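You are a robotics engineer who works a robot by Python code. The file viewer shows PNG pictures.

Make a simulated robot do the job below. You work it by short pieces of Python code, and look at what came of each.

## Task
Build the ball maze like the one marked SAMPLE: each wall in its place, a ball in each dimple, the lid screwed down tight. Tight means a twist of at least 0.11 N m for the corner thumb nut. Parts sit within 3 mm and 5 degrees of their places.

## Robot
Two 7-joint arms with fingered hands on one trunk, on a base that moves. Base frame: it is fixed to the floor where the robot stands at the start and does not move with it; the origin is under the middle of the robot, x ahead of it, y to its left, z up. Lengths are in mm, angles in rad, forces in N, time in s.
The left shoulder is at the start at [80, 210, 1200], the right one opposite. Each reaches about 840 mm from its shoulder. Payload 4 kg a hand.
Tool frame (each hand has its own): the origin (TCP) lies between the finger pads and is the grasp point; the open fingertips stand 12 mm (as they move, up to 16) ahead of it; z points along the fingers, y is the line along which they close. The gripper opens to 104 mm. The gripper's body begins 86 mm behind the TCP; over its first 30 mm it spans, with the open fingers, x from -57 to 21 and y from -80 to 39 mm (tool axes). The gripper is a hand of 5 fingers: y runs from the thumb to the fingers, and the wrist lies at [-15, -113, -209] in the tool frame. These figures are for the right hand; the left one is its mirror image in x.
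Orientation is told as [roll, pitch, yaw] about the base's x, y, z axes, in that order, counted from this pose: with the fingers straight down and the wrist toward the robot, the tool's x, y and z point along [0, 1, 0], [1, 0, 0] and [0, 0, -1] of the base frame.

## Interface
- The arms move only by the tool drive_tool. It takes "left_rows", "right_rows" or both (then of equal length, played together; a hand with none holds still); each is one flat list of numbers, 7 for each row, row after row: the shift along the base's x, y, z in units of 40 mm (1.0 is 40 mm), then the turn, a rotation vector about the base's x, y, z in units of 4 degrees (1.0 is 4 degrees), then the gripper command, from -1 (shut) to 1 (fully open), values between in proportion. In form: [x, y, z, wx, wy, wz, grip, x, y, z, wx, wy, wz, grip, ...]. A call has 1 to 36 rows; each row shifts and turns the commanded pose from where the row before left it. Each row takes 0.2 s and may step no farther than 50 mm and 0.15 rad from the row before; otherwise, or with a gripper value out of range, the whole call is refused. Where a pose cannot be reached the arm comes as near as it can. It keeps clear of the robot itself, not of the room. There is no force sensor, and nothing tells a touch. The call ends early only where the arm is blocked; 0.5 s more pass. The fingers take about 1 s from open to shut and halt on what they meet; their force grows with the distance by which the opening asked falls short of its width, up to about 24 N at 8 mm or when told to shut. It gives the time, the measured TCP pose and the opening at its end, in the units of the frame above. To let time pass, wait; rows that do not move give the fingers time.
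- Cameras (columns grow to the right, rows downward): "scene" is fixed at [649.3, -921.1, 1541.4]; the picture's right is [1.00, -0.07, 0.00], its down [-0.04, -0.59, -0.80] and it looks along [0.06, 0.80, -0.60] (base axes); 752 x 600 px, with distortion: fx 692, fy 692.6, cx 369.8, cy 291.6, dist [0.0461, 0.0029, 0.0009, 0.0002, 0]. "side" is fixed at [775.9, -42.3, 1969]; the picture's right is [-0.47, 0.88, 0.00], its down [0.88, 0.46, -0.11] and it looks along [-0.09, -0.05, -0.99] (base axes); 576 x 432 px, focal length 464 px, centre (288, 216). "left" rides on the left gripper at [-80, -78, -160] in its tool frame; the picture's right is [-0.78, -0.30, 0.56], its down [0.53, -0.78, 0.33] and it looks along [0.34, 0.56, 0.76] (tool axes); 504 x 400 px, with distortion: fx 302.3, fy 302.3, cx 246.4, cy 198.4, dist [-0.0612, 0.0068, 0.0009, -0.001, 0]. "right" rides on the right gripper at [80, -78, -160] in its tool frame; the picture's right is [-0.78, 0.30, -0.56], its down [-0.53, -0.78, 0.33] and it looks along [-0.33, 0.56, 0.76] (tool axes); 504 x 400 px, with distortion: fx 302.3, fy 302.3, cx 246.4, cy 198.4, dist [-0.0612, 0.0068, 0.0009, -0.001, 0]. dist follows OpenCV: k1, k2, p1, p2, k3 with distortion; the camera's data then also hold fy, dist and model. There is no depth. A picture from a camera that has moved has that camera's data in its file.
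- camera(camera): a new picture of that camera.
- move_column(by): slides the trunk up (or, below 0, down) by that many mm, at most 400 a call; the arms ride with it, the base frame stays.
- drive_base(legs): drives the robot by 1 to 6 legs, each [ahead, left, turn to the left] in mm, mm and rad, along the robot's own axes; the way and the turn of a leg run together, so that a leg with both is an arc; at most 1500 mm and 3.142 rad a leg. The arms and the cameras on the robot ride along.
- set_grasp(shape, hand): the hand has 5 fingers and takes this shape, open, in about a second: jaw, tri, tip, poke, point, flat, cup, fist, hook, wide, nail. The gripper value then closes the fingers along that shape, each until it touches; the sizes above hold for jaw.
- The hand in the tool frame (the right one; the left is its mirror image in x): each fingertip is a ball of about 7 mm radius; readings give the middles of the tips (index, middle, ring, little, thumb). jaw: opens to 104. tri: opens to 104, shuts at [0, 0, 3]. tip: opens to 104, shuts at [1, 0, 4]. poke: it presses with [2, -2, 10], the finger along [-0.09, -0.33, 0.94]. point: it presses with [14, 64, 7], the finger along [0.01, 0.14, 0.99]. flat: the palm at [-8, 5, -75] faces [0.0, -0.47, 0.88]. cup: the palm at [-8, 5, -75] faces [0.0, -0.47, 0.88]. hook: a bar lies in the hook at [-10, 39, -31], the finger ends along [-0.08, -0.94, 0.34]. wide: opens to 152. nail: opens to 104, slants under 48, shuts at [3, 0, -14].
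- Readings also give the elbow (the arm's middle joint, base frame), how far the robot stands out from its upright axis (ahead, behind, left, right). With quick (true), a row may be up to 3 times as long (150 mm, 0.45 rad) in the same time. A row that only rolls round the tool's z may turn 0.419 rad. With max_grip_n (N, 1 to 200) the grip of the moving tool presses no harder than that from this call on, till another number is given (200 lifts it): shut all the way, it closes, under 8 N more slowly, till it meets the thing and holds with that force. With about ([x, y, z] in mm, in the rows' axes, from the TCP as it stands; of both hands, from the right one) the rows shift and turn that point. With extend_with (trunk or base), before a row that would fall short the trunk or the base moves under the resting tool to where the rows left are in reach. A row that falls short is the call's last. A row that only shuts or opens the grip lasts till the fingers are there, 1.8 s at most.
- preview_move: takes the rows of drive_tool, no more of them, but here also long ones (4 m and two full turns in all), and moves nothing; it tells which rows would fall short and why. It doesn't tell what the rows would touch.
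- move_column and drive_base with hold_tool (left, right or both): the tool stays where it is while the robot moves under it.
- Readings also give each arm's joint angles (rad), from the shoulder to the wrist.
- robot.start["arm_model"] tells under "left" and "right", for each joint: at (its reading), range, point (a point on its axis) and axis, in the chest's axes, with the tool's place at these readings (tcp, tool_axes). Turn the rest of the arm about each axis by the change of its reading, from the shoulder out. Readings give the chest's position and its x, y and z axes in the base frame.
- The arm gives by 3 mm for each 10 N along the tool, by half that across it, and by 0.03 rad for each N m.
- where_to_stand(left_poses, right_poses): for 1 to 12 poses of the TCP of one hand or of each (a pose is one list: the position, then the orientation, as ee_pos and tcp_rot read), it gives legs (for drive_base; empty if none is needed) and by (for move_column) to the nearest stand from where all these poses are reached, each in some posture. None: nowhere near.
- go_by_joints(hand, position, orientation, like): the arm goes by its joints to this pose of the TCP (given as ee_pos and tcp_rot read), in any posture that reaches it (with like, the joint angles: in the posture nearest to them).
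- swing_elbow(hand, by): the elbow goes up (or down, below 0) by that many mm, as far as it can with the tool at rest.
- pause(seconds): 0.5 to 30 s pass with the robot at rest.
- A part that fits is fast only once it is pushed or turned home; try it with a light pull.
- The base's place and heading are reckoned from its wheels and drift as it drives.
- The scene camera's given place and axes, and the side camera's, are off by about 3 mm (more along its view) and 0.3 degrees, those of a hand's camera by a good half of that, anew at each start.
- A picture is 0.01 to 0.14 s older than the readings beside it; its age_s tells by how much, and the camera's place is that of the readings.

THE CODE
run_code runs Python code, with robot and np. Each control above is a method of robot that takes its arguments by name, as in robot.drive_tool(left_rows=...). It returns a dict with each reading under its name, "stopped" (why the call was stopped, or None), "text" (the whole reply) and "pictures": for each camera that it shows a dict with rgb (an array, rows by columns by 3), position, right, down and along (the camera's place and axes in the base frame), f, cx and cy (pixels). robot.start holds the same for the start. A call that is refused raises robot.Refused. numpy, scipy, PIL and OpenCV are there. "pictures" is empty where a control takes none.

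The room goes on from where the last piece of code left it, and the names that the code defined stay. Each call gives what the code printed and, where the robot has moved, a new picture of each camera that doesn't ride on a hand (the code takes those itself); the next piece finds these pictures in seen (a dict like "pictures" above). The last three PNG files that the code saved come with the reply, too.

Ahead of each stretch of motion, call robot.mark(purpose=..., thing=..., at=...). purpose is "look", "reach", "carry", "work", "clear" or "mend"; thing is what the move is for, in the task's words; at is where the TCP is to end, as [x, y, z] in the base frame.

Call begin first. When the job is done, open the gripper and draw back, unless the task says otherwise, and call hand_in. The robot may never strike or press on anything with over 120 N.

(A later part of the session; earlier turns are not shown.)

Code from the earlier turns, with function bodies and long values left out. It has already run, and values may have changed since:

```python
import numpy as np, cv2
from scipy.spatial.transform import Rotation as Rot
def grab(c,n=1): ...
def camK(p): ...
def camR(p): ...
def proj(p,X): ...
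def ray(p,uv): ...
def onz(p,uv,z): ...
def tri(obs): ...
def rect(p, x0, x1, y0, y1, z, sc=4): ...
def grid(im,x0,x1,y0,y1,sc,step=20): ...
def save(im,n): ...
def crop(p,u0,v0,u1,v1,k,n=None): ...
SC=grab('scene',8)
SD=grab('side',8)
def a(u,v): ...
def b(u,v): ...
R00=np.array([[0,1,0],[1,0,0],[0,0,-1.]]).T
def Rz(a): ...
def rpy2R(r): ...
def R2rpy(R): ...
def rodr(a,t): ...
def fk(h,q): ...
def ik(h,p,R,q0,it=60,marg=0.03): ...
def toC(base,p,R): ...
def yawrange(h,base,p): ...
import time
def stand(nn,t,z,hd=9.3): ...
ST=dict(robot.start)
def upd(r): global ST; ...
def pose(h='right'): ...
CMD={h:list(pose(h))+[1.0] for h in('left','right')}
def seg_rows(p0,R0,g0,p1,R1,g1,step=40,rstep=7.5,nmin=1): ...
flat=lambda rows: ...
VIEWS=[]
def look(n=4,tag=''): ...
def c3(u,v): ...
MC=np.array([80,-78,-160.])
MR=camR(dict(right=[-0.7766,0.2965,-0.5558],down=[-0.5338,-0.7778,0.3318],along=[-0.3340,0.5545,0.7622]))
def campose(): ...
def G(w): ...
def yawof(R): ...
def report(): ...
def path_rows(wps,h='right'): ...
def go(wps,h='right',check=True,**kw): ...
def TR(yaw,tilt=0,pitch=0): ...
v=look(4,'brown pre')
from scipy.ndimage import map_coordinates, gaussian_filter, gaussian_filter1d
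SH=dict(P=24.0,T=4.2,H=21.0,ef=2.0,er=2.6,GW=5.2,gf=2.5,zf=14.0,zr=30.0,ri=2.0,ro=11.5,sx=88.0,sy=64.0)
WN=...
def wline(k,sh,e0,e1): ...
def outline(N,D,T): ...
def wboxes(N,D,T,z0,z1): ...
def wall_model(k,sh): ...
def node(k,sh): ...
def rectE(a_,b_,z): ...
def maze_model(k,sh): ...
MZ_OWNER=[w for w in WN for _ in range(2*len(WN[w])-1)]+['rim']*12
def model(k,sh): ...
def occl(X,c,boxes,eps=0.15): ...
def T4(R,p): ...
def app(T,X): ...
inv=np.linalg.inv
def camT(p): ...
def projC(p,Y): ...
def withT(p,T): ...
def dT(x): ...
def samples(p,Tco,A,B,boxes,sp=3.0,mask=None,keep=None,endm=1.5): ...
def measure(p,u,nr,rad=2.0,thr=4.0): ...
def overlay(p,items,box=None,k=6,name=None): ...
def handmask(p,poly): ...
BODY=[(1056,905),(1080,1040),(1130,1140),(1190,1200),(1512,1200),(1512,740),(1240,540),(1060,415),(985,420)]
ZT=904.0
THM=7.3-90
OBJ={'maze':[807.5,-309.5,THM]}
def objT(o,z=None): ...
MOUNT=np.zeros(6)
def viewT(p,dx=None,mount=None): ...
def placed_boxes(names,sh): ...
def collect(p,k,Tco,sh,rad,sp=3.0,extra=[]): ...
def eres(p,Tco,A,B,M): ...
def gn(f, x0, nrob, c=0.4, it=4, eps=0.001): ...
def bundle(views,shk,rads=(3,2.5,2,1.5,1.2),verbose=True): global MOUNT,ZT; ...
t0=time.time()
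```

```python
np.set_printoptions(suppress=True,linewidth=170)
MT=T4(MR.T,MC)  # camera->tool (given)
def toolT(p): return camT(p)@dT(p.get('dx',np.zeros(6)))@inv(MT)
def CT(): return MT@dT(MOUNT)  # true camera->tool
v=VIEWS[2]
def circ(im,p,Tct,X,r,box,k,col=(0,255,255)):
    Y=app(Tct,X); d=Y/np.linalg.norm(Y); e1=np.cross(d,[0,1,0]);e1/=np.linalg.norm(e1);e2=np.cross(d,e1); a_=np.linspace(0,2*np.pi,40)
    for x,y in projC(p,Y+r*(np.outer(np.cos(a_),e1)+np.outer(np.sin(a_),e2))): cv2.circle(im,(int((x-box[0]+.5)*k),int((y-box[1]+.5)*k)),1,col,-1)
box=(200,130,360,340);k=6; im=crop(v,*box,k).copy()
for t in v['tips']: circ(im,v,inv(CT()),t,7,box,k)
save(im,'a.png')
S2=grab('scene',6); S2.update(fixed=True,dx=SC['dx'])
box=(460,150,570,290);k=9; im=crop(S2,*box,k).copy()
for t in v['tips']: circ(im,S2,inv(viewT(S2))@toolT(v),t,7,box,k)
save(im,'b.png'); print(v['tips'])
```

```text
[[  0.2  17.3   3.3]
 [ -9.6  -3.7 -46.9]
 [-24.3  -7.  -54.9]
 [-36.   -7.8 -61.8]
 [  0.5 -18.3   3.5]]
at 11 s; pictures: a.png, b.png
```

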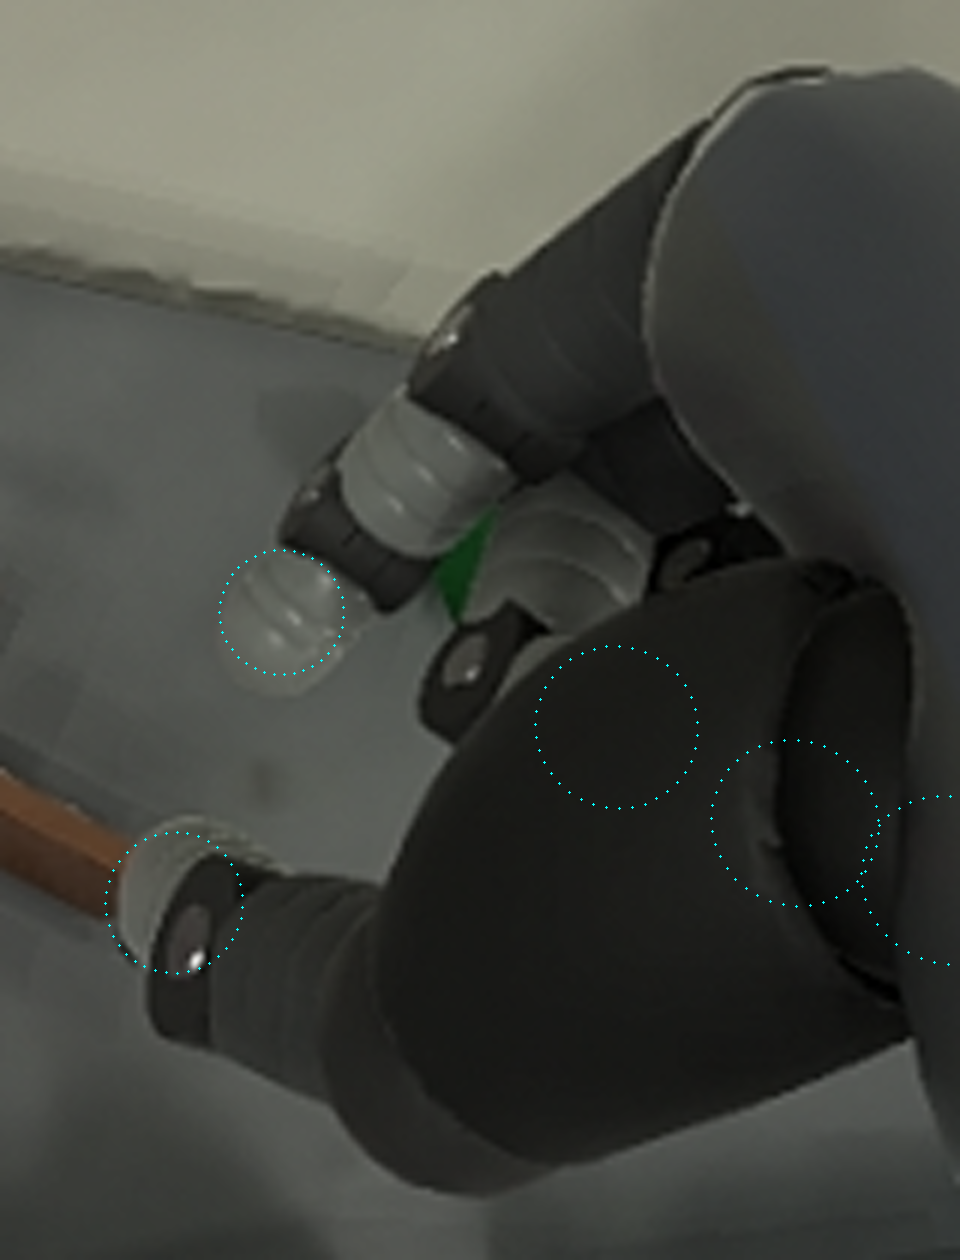

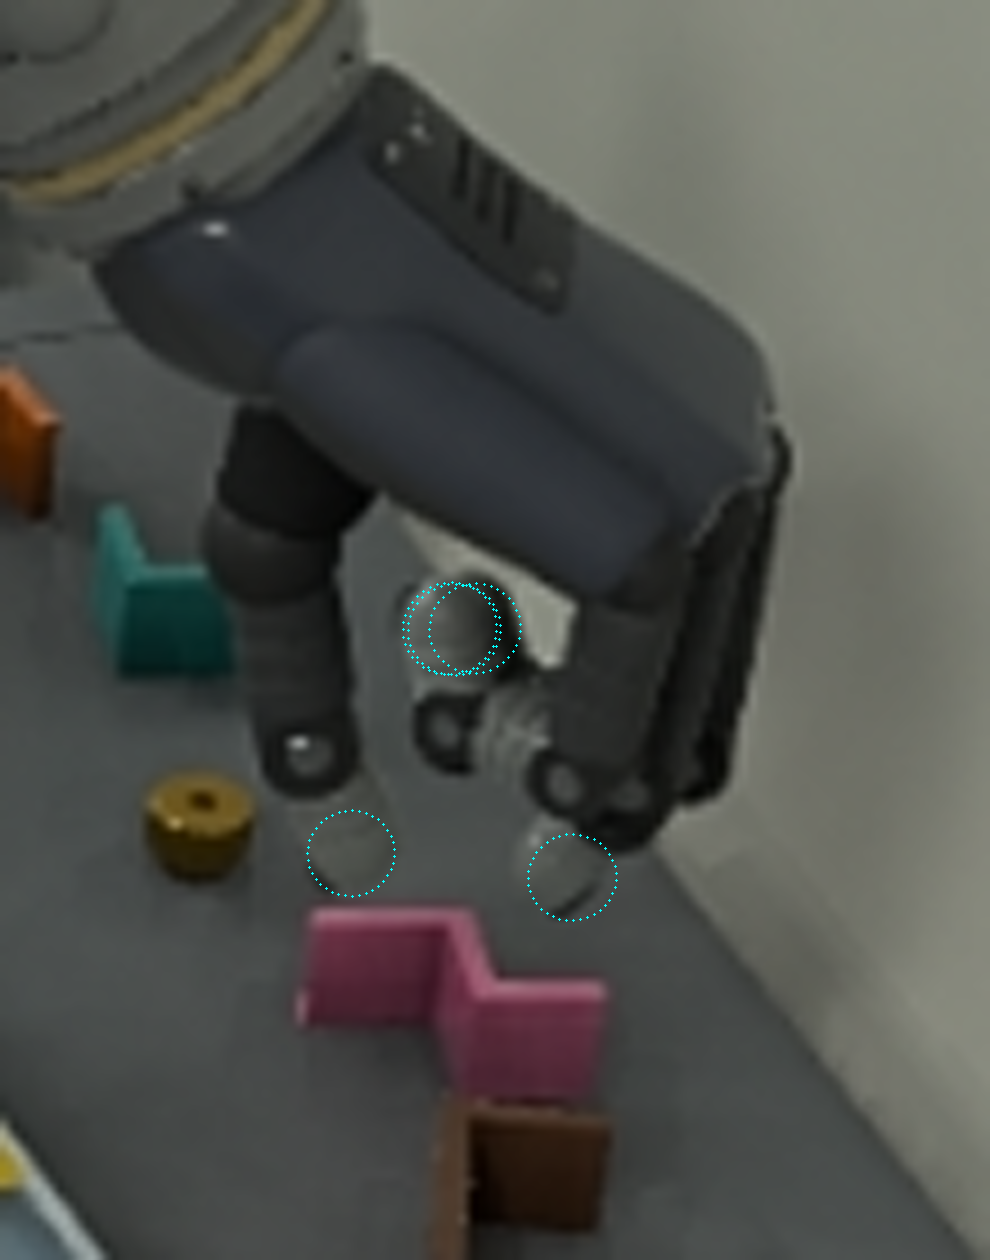

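```python
vt=withT(v,CT()); st=withT(S2,inv(toolT(v))@viewT(S2))
def ha(u,w): return np.array([200+u/6-.5,130+w/6-.5])
def sb(u,w): return np.array([460+u/9-.5,150+w/9-.5])
def onx(p,uv,x):
    d=ray(p,uv);o=np.array(p['position']);return o+d*(x-o[0])/d[0]
for nm,uv,xs in[('idx DIP pin',(312,492),(10,12,14)),('idx PIP pin',(443,335),(14,17,20)),('idx DIP ctr',(360,545),(2,4,6)),('idx PIP ctr',(495,400),(6,8,10)),('thumb IP pin',(190,940),(9,11,13)),('mid DIP pin',(462,662),(-3,-1)),('idx tip',(283,628),(-1,0,1))]:
    print(nm,[onx(vt,ha(*uv),x).round(1) for x in xs])
for nm,uv,xs in[('thumb IP pin',(308,752),(-10,-8,-6)),('little PIP pin',(563,783),(-52,-49)),('little DIP pin',(448,730),(-47,-44)),('ring PIP pin',(630,795),(-39,-36)),('mid PIP',(690,770),(-14,-11)),('idx DIP',(620,820),(2,4))]:
    print(nm,[onx(st,sb(*uv),x).round(1) for x in xs])
```

```text
idx DIP pin [array([ 10. ,  21.5, -13.8]), array([ 12. ,  18.6, -18. ]), array([ 14. ,  15.8, -22.2])]
idx PIP pin [array([ 14. ,  28.9, -37.8]), array([ 17. ,  24. , -43.3]), array([ 20. ,  19.2, -48.8])]
idx DIP ctr [array([  2. ,  20.1, -12.7]), array([  4. ,  17.5, -16.5]), array([  6. ,  15. , -20.2])]
idx PIP ctr [array([  6. ,  26.6, -37.2]), array([  8. ,  23.7, -40.6]), array([ 10. ,  20.9, -43.9])]
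thumb IP pin [array([  9. , -29.1, -19.4]), array([ 11. , -30.5, -23.4]), array([ 13. , -31.8, -27.3])]
mid DIP pin [array([ -3. ,   3.6, -30.4]), array([ -1. ,   1.6, -33.6])]
idx tip [array([-1. , 16.2,  4.1]), array([ 0. , 15. ,  2.1]), array([ 1. , 13.8,  0.1])]
thumb IP pin [array([-10. , -27.1, -21.4]), array([ -8. , -27.1, -20.1]), array([ -6. , -27.1, -18.9])]
little PIP pin [array([-52. ,  11.8, -46.4]), array([-49. ,  11.9, -44.6])]
little DIP pin [array([-47. ,  -6.2, -50.6]), array([-44. ,  -6.2, -48.7])]
ring PIP pin [array([-39. ,  22.5, -37.6]), array([-36. ,  22.6, -35.7])]
mid PIP [array([-14. ,  32.2, -28. ]), array([-11. ,  32.3, -26.1])]
idx DIP [array([ 2. , 23.5, -7.5]), array([ 4. , 23.6, -6.2])]
at 11 s; pictures: none, as the robot has not moved
```

```python
SH['P']=24.0
SHK=['T','H','ef','er','GW','gf','zf','zr','ri','ro']
bundle([SC,SD,VIEWS[0],VIEWS[2]],SHK,rads=(2,1.5,1.2))
TIPC=np.array([0.4,-0.4,3.8])
def graspT(k,pt,ydir,depth=4.0,tilt=0):
    # tool pose in the wall frame: pt on the leg's centre line, ydir = direction (deg) of tool y in the wall frame
    R=TR(ydir,tilt); return T4(R,np.r_[pt,SH['H']-depth]-R@TIPC)
def sync(p=None):
    T=toolT(p) if p is not None else T4(*campose()[::-1])
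    CMD['right'][0]=T[:3,3].copy(); CMD['right'][1]=T[:3,:3].copy()
def wp(T,dz=0,**kw): return dict(p=T[:3,3]+[0,0,dz],R=T[:3,:3],**kw)
GR={'brown':graspT('brown',(16,0),90)}
Tg=objT(OBJ['brown'])@GR['brown']; print(Tg[:3,3],yawof(Tg))
sync(VIEWS[2]); go([wp(Tg,25),wp(Tg,0,step=15)]); report()
v=look(4,'brown at')
overlay(v,[(inv(viewT(v))@objT(OBJ[k]),model(k,SH)) for k in('brown','pink')],(90,130,330,330),6,'a.png');
```

```text
n 1941 mad 0.115
{'T': (np.float64(4.78), np.float64(0.08)), 'H': (np.float64(21.88), np.float64(0.24)), 'ef': (np.float64(2.22), np.float64(0.23)), 'er': (np.float64(3.33), np.float64(0.28)), 'GW': (np.float64(5.46), np.float64(0.12)), 'gf': (np.float64(2.72), np.float64(0.36)), 'zf': (np.float64(11.71), np.float64(0.34)), 'zr': (np.float64(29.49), np.float64(0.36)), 'ri': (np.float64(2.62), np.float64(0.14)), 'ro': (np.float64(11.38), np.float64(0.15))} ZT 901.57 1.97
mount [-0.76  0.39 -0.57  0.05 -0.11 -0.1 ] [1.43 1.32 1.51 0.14 0.12 0.14]
maze [ 806.99 -311.18  -82.61]; red [ 949.23 -374.57 -120.59]; blue [ 587.57  -14.11 -262.91]; yellow [ 962.76 -237.12 -173.06]; teal [ 936.26  114.2  -181.24]; black [ 670.75 -480.22  -24.79]; orange [ 902.03  195.3  -168.06]; purple [ 657.45 -205.31   -0.56]; brown [ 930.89  -66.3  -105.64]; green [ 999.69 -166.08 -152.61]; pink [ 944.39  -32.13 -273.27]; 
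None [-3.17 -0.48 -2.45 -0.27  0.17  0.26]
None [ 0.57  0.26  0.48  0.03 -0.02  0.28]
start [ 0.24  0.31 -0.15  0.01 -0.04 -0.02]
brown pre [-0.39 -0.24  0.04  0.   -0.   -0.02]
[926.85813634 -82.19901805 923.25489224] -15.641759897810381
t 11.9 tcp [926.9 -82.1 923.3] [  0.06   0.34 -15.81] | cam [926.8 -83.7 922.9] [ -0.08   0.3  -15.83] | cmd [926.9 -82.2 923.3] [  0.     0.   -15.64] 
  w 21.5 tips [0.6, 17.0, 3.6] [0.4, -19.0, 2.8] elbow [572.2, -229.7, 1058.3] q [0.583, 0.621, -0.785, 1.319, -0.044, -1.339, 0.855] chest z 1309.1
at 12 s; pictures: scene, side, a.png
```

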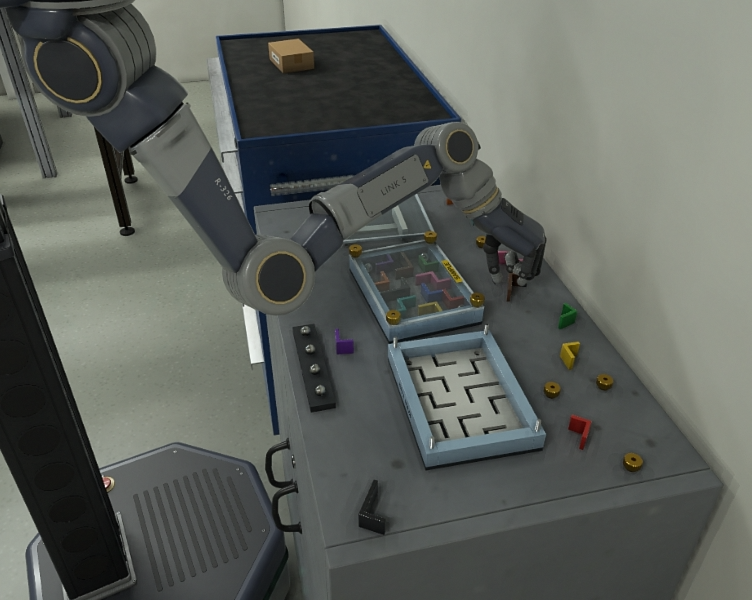

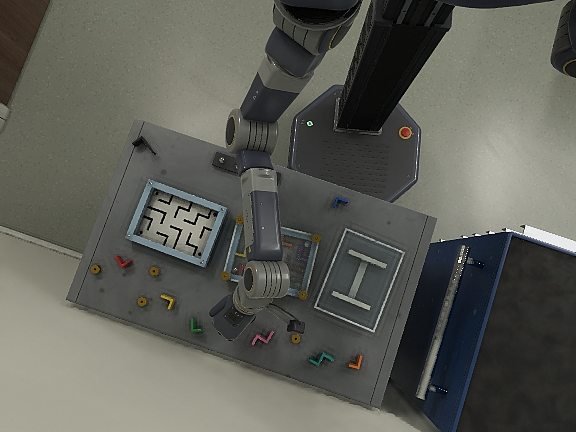

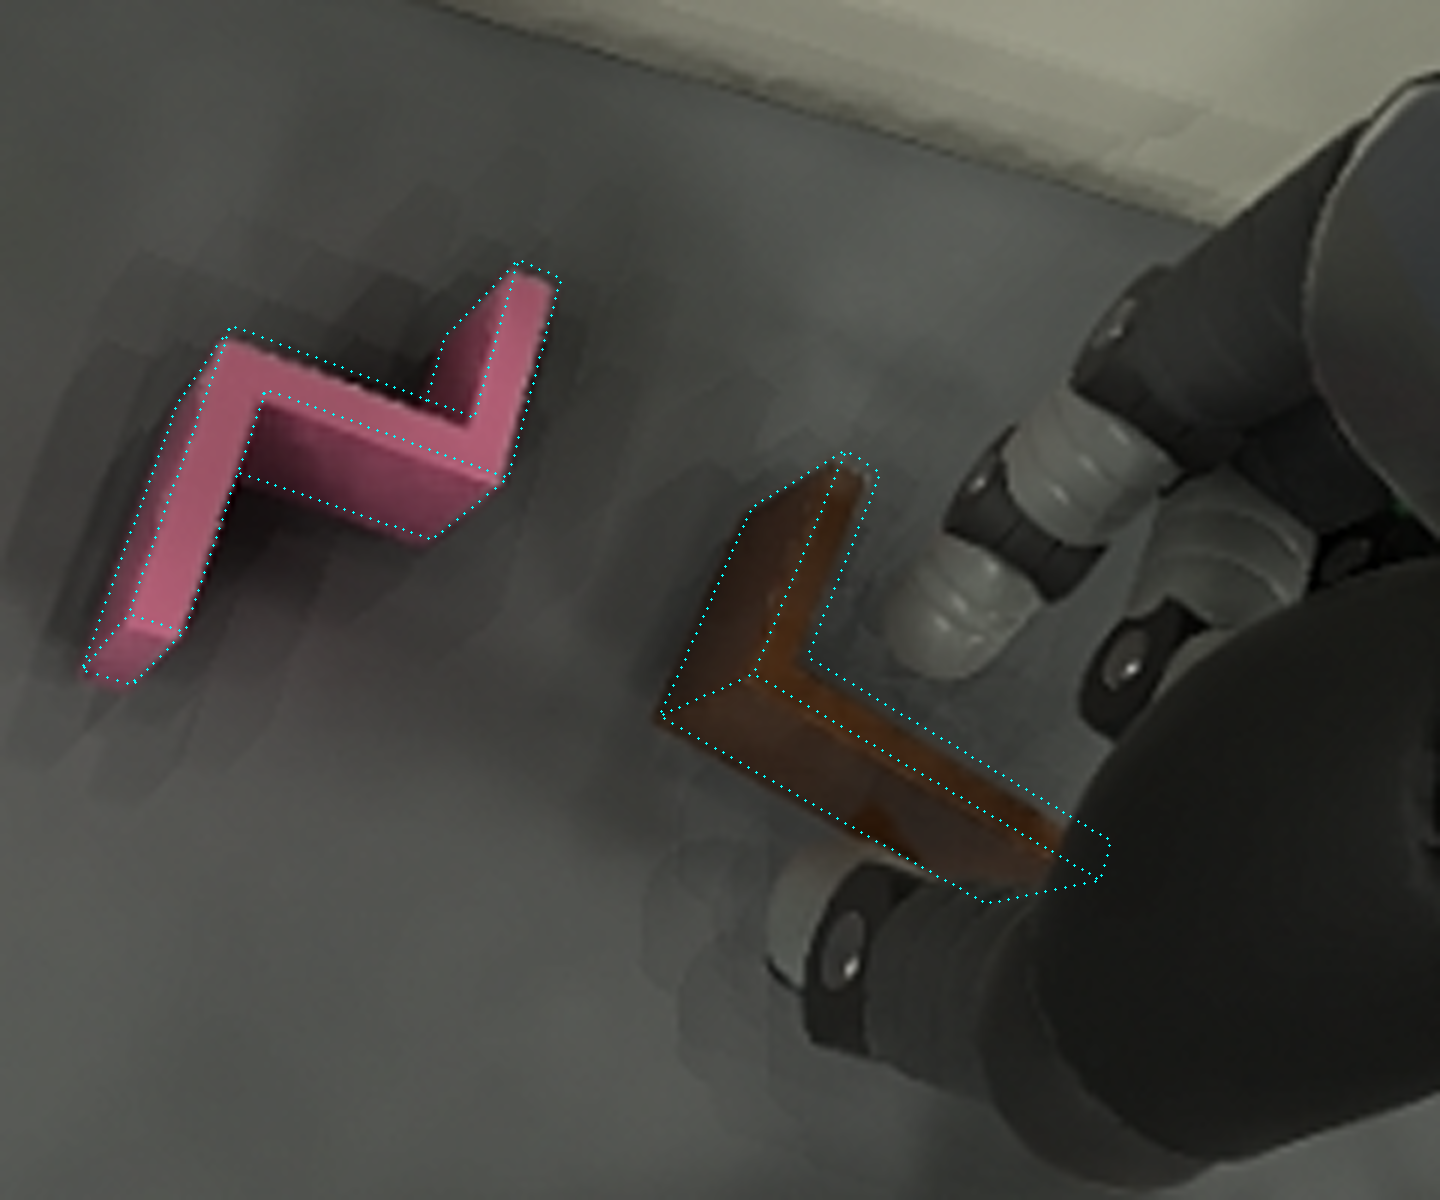

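```python
v['mask']=VIEWS[2]['mask']; v['objs']=list(OBJ); v['dx']=np.zeros(6)
bundle([SC,SD,VIEWS[0],VIEWS[2],VIEWS[3]],SHK,rads=(3,2,1.5,1.2))
def show(T): return np.r_[T[:3,3].round(2),np.degrees(Rot.from_matrix(T[:3,:3]).as_euler('xyz')).round(2)]
print('tool in wall',show(inv(objT(OBJ['brown']))@toolT(v)),'want',show(GR['brown']))
S2=grab('scene',6); S2.update(fixed=True,dx=SC['dx'])
box=(470,220,560,320);k=12; im=overlay(S2,[(inv(viewT(S2))@objT(OBJ['brown']),model('brown',SH))],box,k)
for t in v['tips']: circ(im,S2,inv(viewT(S2))@toolT(v),t,7,box,k,(255,255,0))
save(im,'b.png')
box=(190,170,310,310);k=9; im=overlay(v,[(inv(viewT(v))@objT(OBJ['brown']),model('brown',SH))],box,k)
for t in v['tips']: circ(im,v,inv(CT()),t,7,box,k,(255,255,0))
save(im,'a.png')
```

```text
n 2131 mad 0.114
{'T': (np.float64(4.76), np.float64(0.06)), 'H': (np.float64(21.87), np.float64(0.2)), 'ef': (np.float64(2.18), np.float64(0.18)), 'er': (np.float64(3.26), np.float64(0.25)), 'GW': (np.float64(5.47), np.float64(0.13)), 'gf': (np.float64(2.73), np.float64(0.36)), 'zf': (np.float64(11.8), np.float64(0.32)), 'zr': (np.float64(29.6), np.float64(0.34)), 'ri': (np.float64(2.54), np.float64(0.13)), 'ro': (np.float64(11.47), np.float64(0.15))} ZT 900.43 1.88
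mount [-0.85  0.39 -0.68 -0.   -0.12 -0.13] [1.41 1.28 1.5  0.13 0.12 0.13]
maze [ 806.53 -311.54  -82.61]; red [ 948.96 -375.03 -120.7 ]; blue [ 586.81  -14.09 -262.89]; yellow [ 962.46 -237.39 -172.96]; teal [ 935.91  114.39 -181.23]; black [ 670.11 -480.77  -24.79]; orange [ 901.63  195.62 -168.02]; purple [ 656.77 -205.47   -0.6 ]; brown [ 930.59  -66.23 -105.65]; green [ 999.42 -166.22 -152.5 ]; pink [ 944.05  -32.12 -273.35]; 
None [-3.62  0.29 -3.12 -0.28  0.16  0.26]
None [ 0.44 -0.07  0.29  0.04  0.    0.27]
start [ 0.01  0.49  0.21  0.01 -0.07 -0.01]
brown pre [-0.71  0.11  0.6  -0.01 -0.02 -0.02]
brown at [ 0.53 -0.52 -0.94 -0.01  0.05 -0.02]
tool in wall [  17.83    1.18   23.75 -179.71    0.13  179.81] want [ 16.4    0.4   21.68 180.     0.   180.  ]
at 12 s; pictures: b.png, a.png
```

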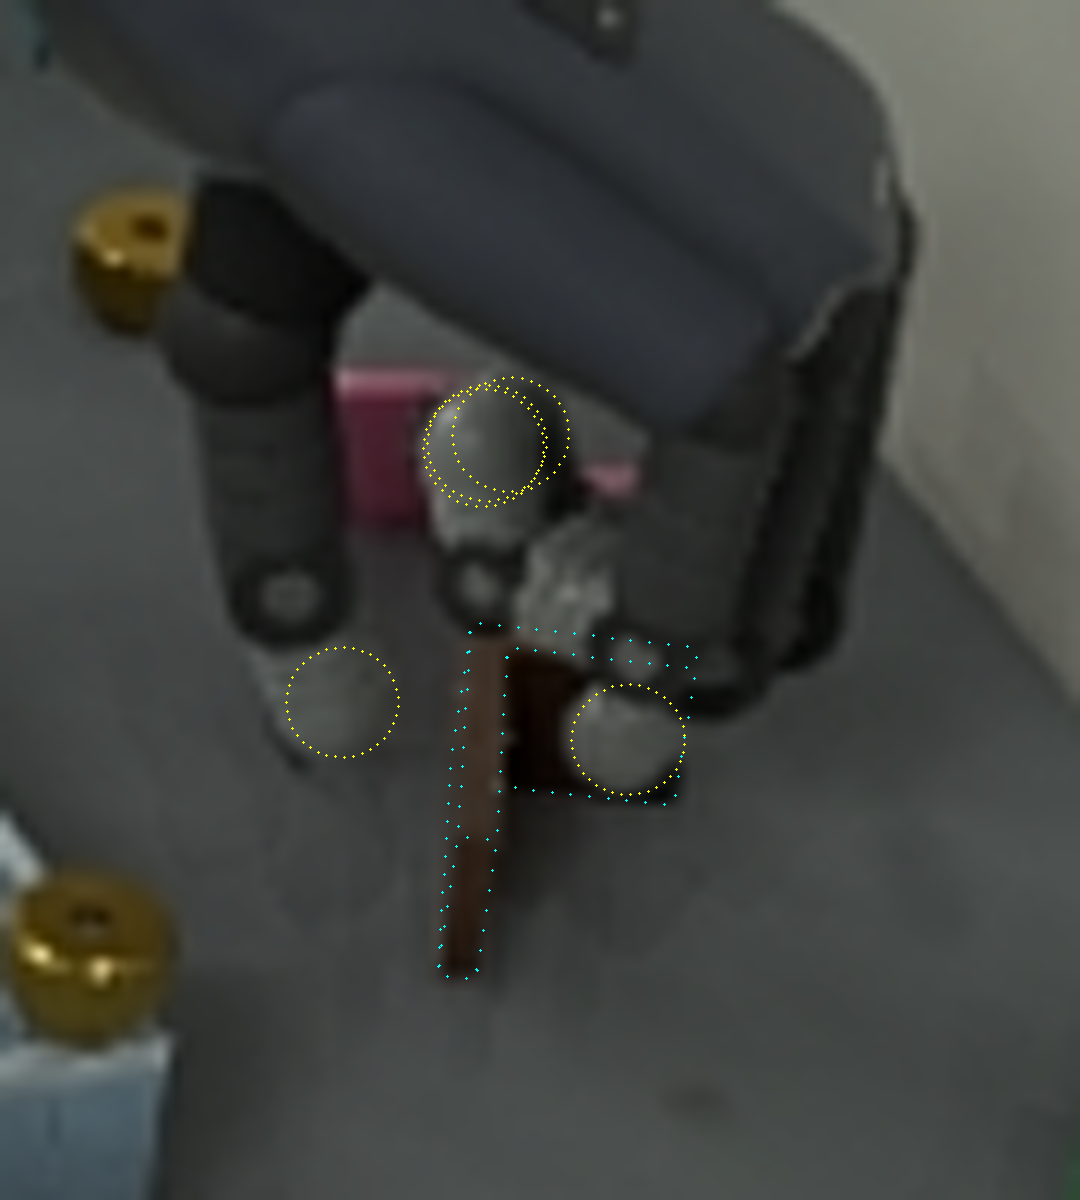

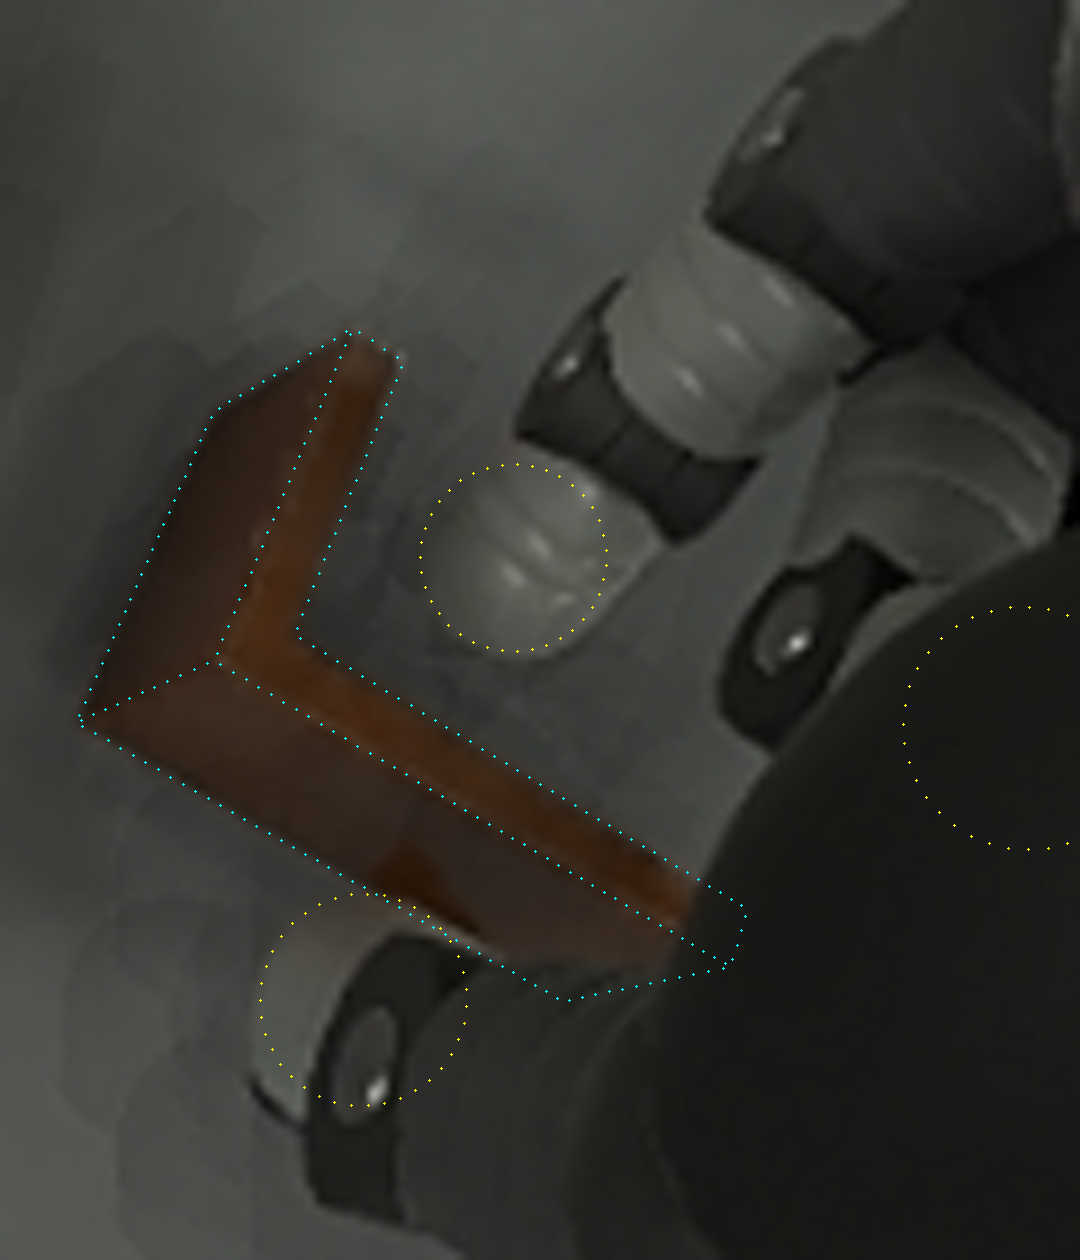

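```python
def fit_pose(p,k,T0,sig=(5,5,5,5,5,5),rads=(3,2,1.5,1.2),extra=[],Tprior=None,verbose=False):
    # T0: object->camera; corrections in the object's frame
    T=T0.copy(); Tp=T0 if Tprior is None else Tprior; A,B,_=model(k,SH)
    for rad in rads:
        M=collect(p,k,T,SH,rad,sp=2.0,extra=extra)
        if M is None: print('no edges',k); return T
        def f(x):
            Tx=T@dT(x); D=inv(Tp)@Tx
            return eres(p,Tx,A,B,M),M[4],np.r_[D[:3,3],Rot.from_matrix(D[:3,:3]).as_rotvec(degrees=True)]/np.array(sig)
        x,sd,r=gn(f,np.zeros(6),0,c=rad/4,it=3); T=T@dT(x)
    if verbose: print(' fit',k,'n',len(r),'mad',np.median(np.abs(r)).round(2),'sd',sd.round(2))
    return T
Tg=objT(OBJ['brown'])@GR['brown']; sync(v)
go([wp(Tg,-0.3)]); go([dict(g=-1)],max_grip_n=12); report()
v=look(4,'brown shut')
box=(190,170,310,310);k=9; im=overlay(v,[(inv(viewT(v))@objT(OBJ['brown']),model('brown',SH))],box,k)
for t in v['tips']: circ(im,v,inv(CT()),t,7,box,k,(255,255,0))
save(im,'a.png'); crop(v,0,0,504,400,3,'b.png');
```

```text
t 14.1 tcp [926.9 -81.9 920.3] [ -0.    -0.06 -15.99] | cam [927.2 -81.7 920.7] [  0.05  -0.1  -15.79] | cmd [926.6 -82.1 921.8] [  0.     0.   -15.65] 
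  w 1.4 tips [0.7, 6.3, 3.4] [-1.5, -8.0, 2.2] elbow [569.2, -231.9, 1057.3] q [0.583, 0.614, -0.789, 1.319, -0.056, -1.328, 0.864] chest z 1309.1
at 14 s; pictures: scene, side, a.png, b.png
```

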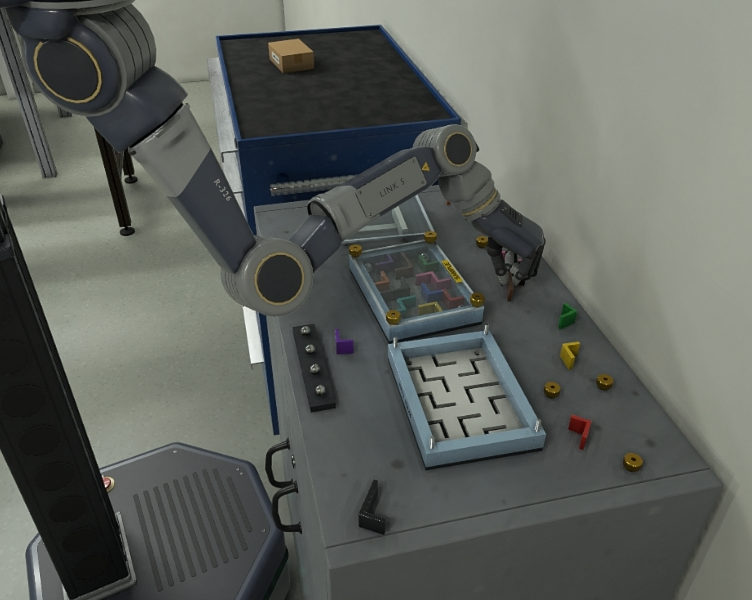

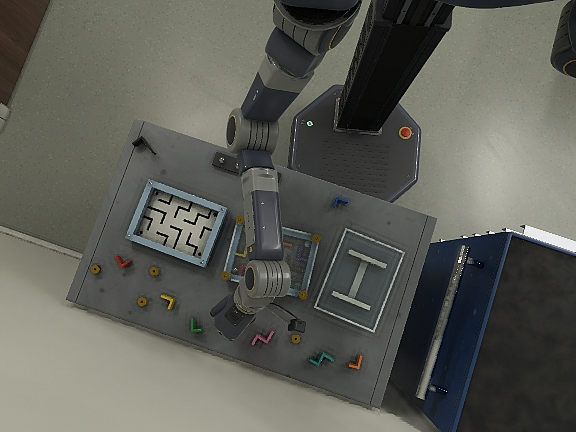

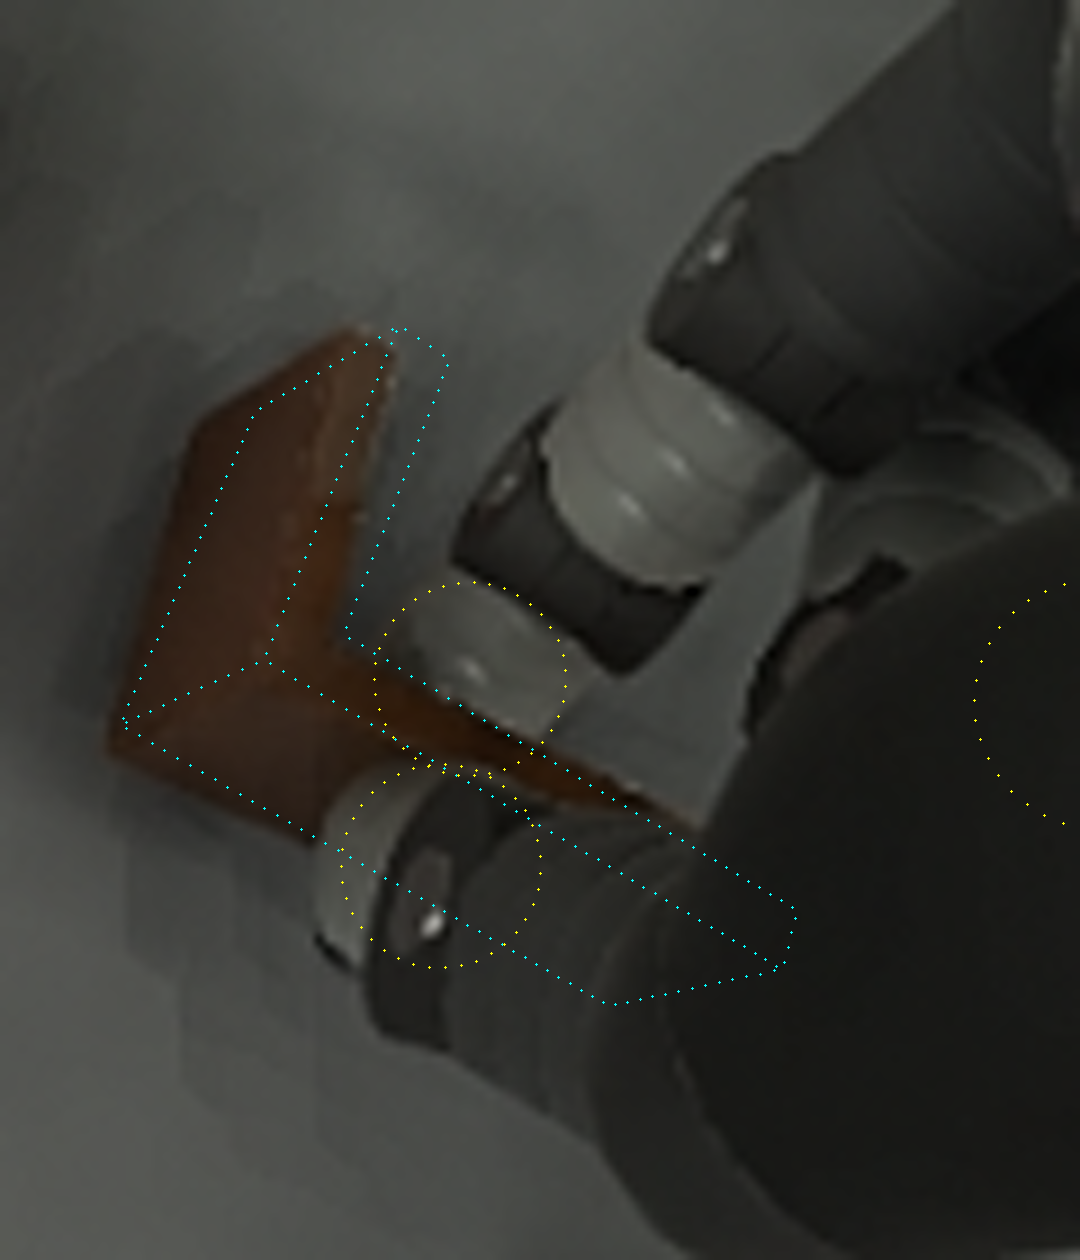

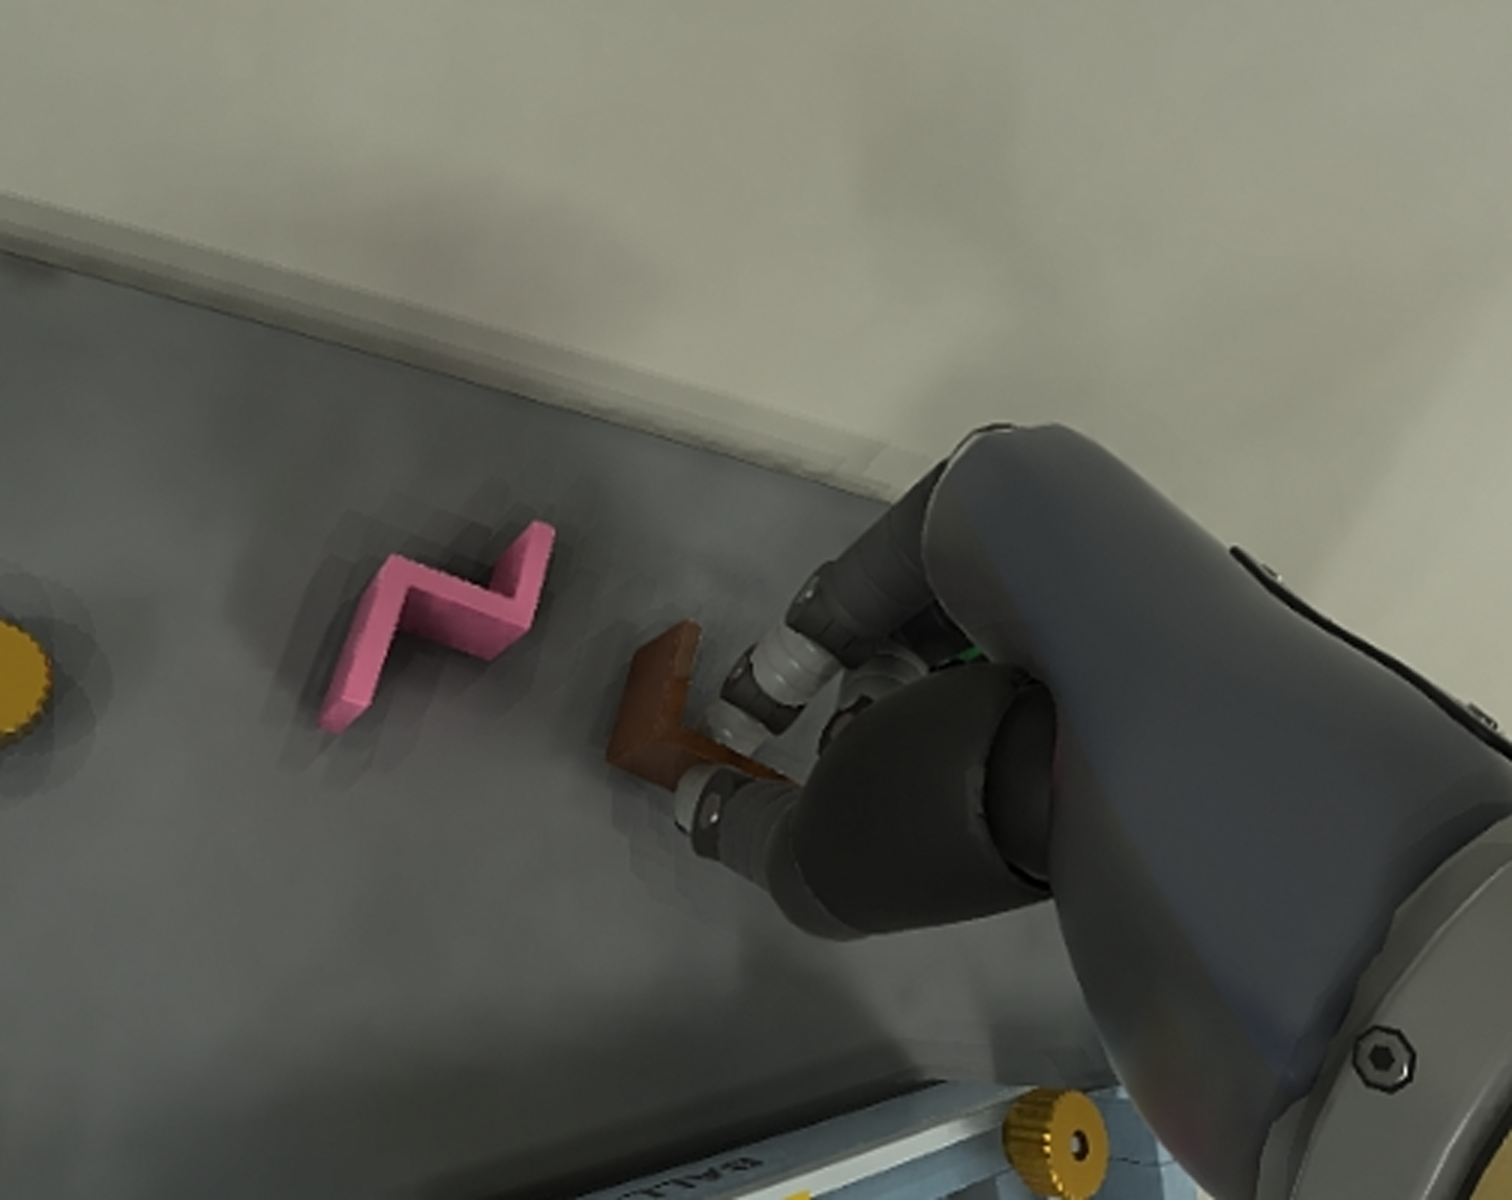

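```python
MSHUT=handmask(v,BODY+[(950,460),(815,565),(785,625),(722,680),(722,700),(785,735),(815,700),(815,750),(800,783),(770,785),(705,762),(680,772),(672,820),(697,858),(760,885),(800,935),(860,942)])
v['mask']=MSHUT
def coarse_yaw(p,k,T0,pt,angs):
    best=[]
    for a_ in angs:
        T=T0@T4(np.eye(3),np.r_[pt,0])@T4(Rz(a_),[0,0,0])@T4(np.eye(3),-np.r_[pt,0])
        T=fit_pose(p,k,T,sig=(2,2,1,3,3,4),rads=(3,2,1.5)); best.append((score(p,k,T),a_,T))
    best.sort(key=lambda z:-z[0]); print([(round(s,2),a_) for s,a_,_ in best]); return best[0][2]
def score(p,k,T,extra=[]):
    A,B,bx=model(k,SH); I,t,u,nr=samples(p,T,A,B,bx+list(extra),2.0,p.get('mask'))
    if len(I)==0: return 0
    off,w=measure(p,u,nr,1.5); return float(np.mean(np.sqrt(w)*np.exp(-(off/.5)**2/2)))
T0=inv(viewT(v))@objT(OBJ['brown'])
Tc=coarse_yaw(v,'brown',T0,(16,0),[0,4,8,12])
Tc=fit_pose(v,'brown',Tc,sig=(3,3,1,4,4,10),rads=(1.5,1.2),Tprior=T0,verbose=True)
print('moved on table',show(inv(T0)@Tc)); HOLD=CT()@Tc  # wall->tool
print('tool in wall',show(inv(HOLD)))
overlay(v,[(Tc,model('brown',SH))],(190,170,310,310),9,'a.png')
def slotT(k,h=0):   # wall pose in maze frame, bottom h above the floor
    return T4(np.eye(3),np.r_[node(k,SH),SH['zf']+h])
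Tp=objT(OBJ['maze'])@slotT('brown',30)@inv(HOLD); print(show(Tp),yawof(Tp))
```

```text
[(0.62, 0), (0.62, 4), (0.61, 8), (0.61, 12)]
 fit brown n 82 mad 0.11 sd [0.38 0.42 0.79 0.67 0.58 0.63]
moved on table [-0.91 -2.53  0.03 -3.45  1.8   6.15]
tool in wall [ 16.4    0.38  20.79 176.28   1.35 173.62]
[ 801.74 -364.99  963.03  176.28    1.35   91.01] 1.0958600585012015
at 14 s; pictures: a.png
```

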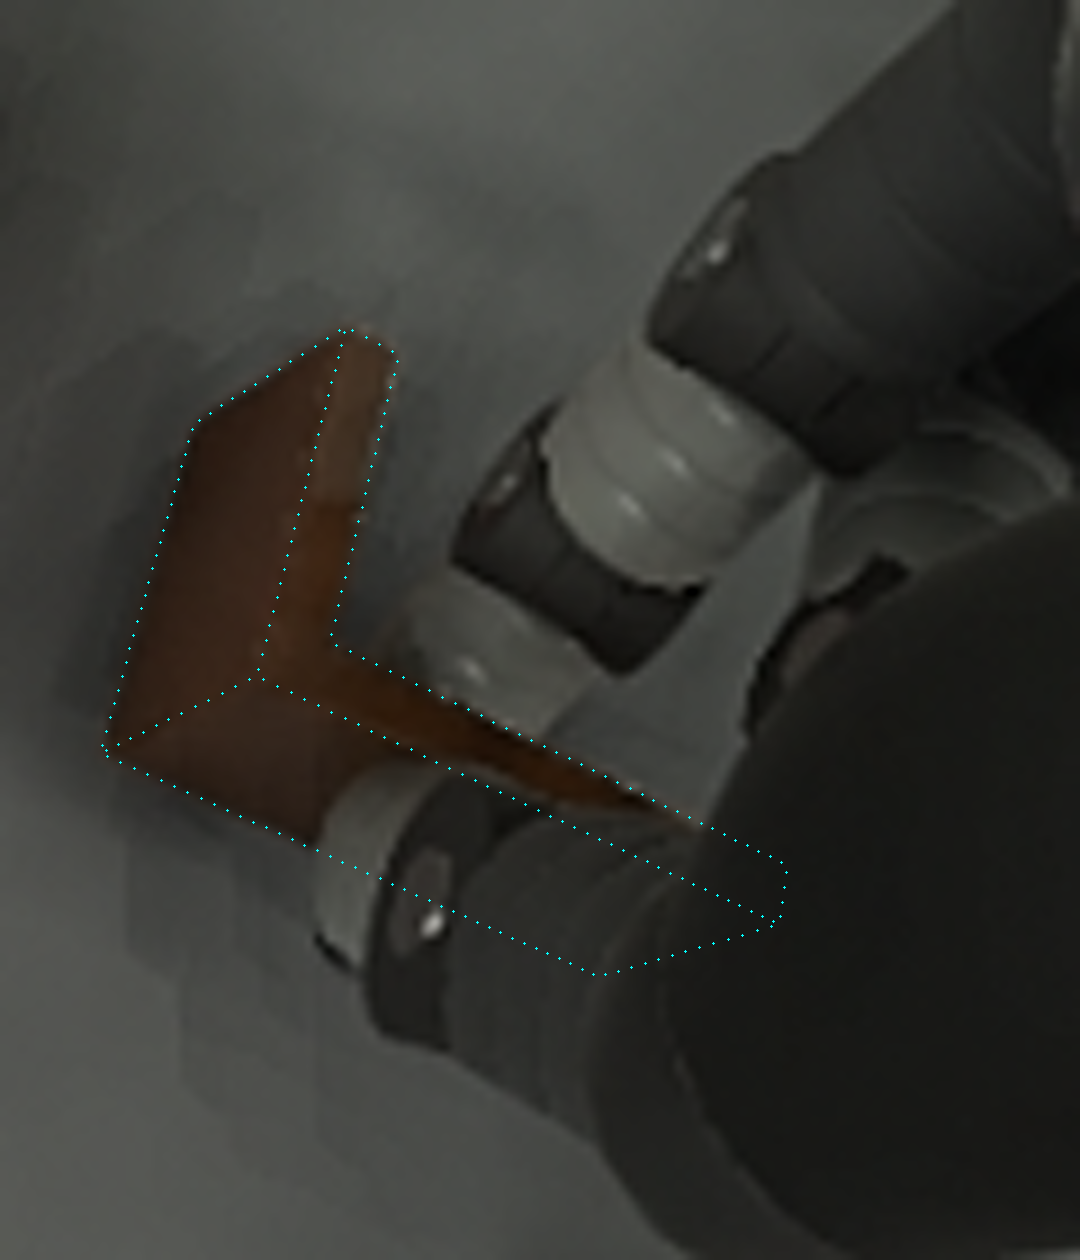

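```python
robot.mark(purpose='carry',thing='brown wall',at=[802,-365,929])
sync(); p0=CMD['right'][0]
go([dict(p=p0+[0,0,25],step=13),dict(p=p0+[-15,-20,68]),dict(p=Tp[:3,3]+[15,30,27],R=Tp[:3,:3],step=45),wp(Tp)]); report()
v=look(4,'brown hover'); v['mask']=MSHUT
overlay(v,[(inv(CT())@HOLD,model('brown',SH)),(inv(viewT(v))@objT(OBJ['maze']),model('maze',SH))],(20,100,330,400),5,'a.png')
S2=grab('scene',6); crop(S2,380,280,560,480,7,'b.png');
```

```text
t 17.2 tcp [ 800.2 -365.6  962.5] [-1.26 -3.44  1.09] | cam [ 801.2 -366.   963.6] [-1.2  -3.58  1.04] | cmd [ 801.7 -365.   963. ] [-1.36 -3.72  1.1 ] 
  w 1.1 tips [2.6, 4.4, 4.3] [-0.3, -7.8, 2.8] elbow [438.1, -258.9, 1022.2] q [1.522, 0.319, -0.593, 1.752, 0.506, -1.372, -0.471] chest z 1309.3
at 17 s; pictures: scene, side, a.png, b.png
```

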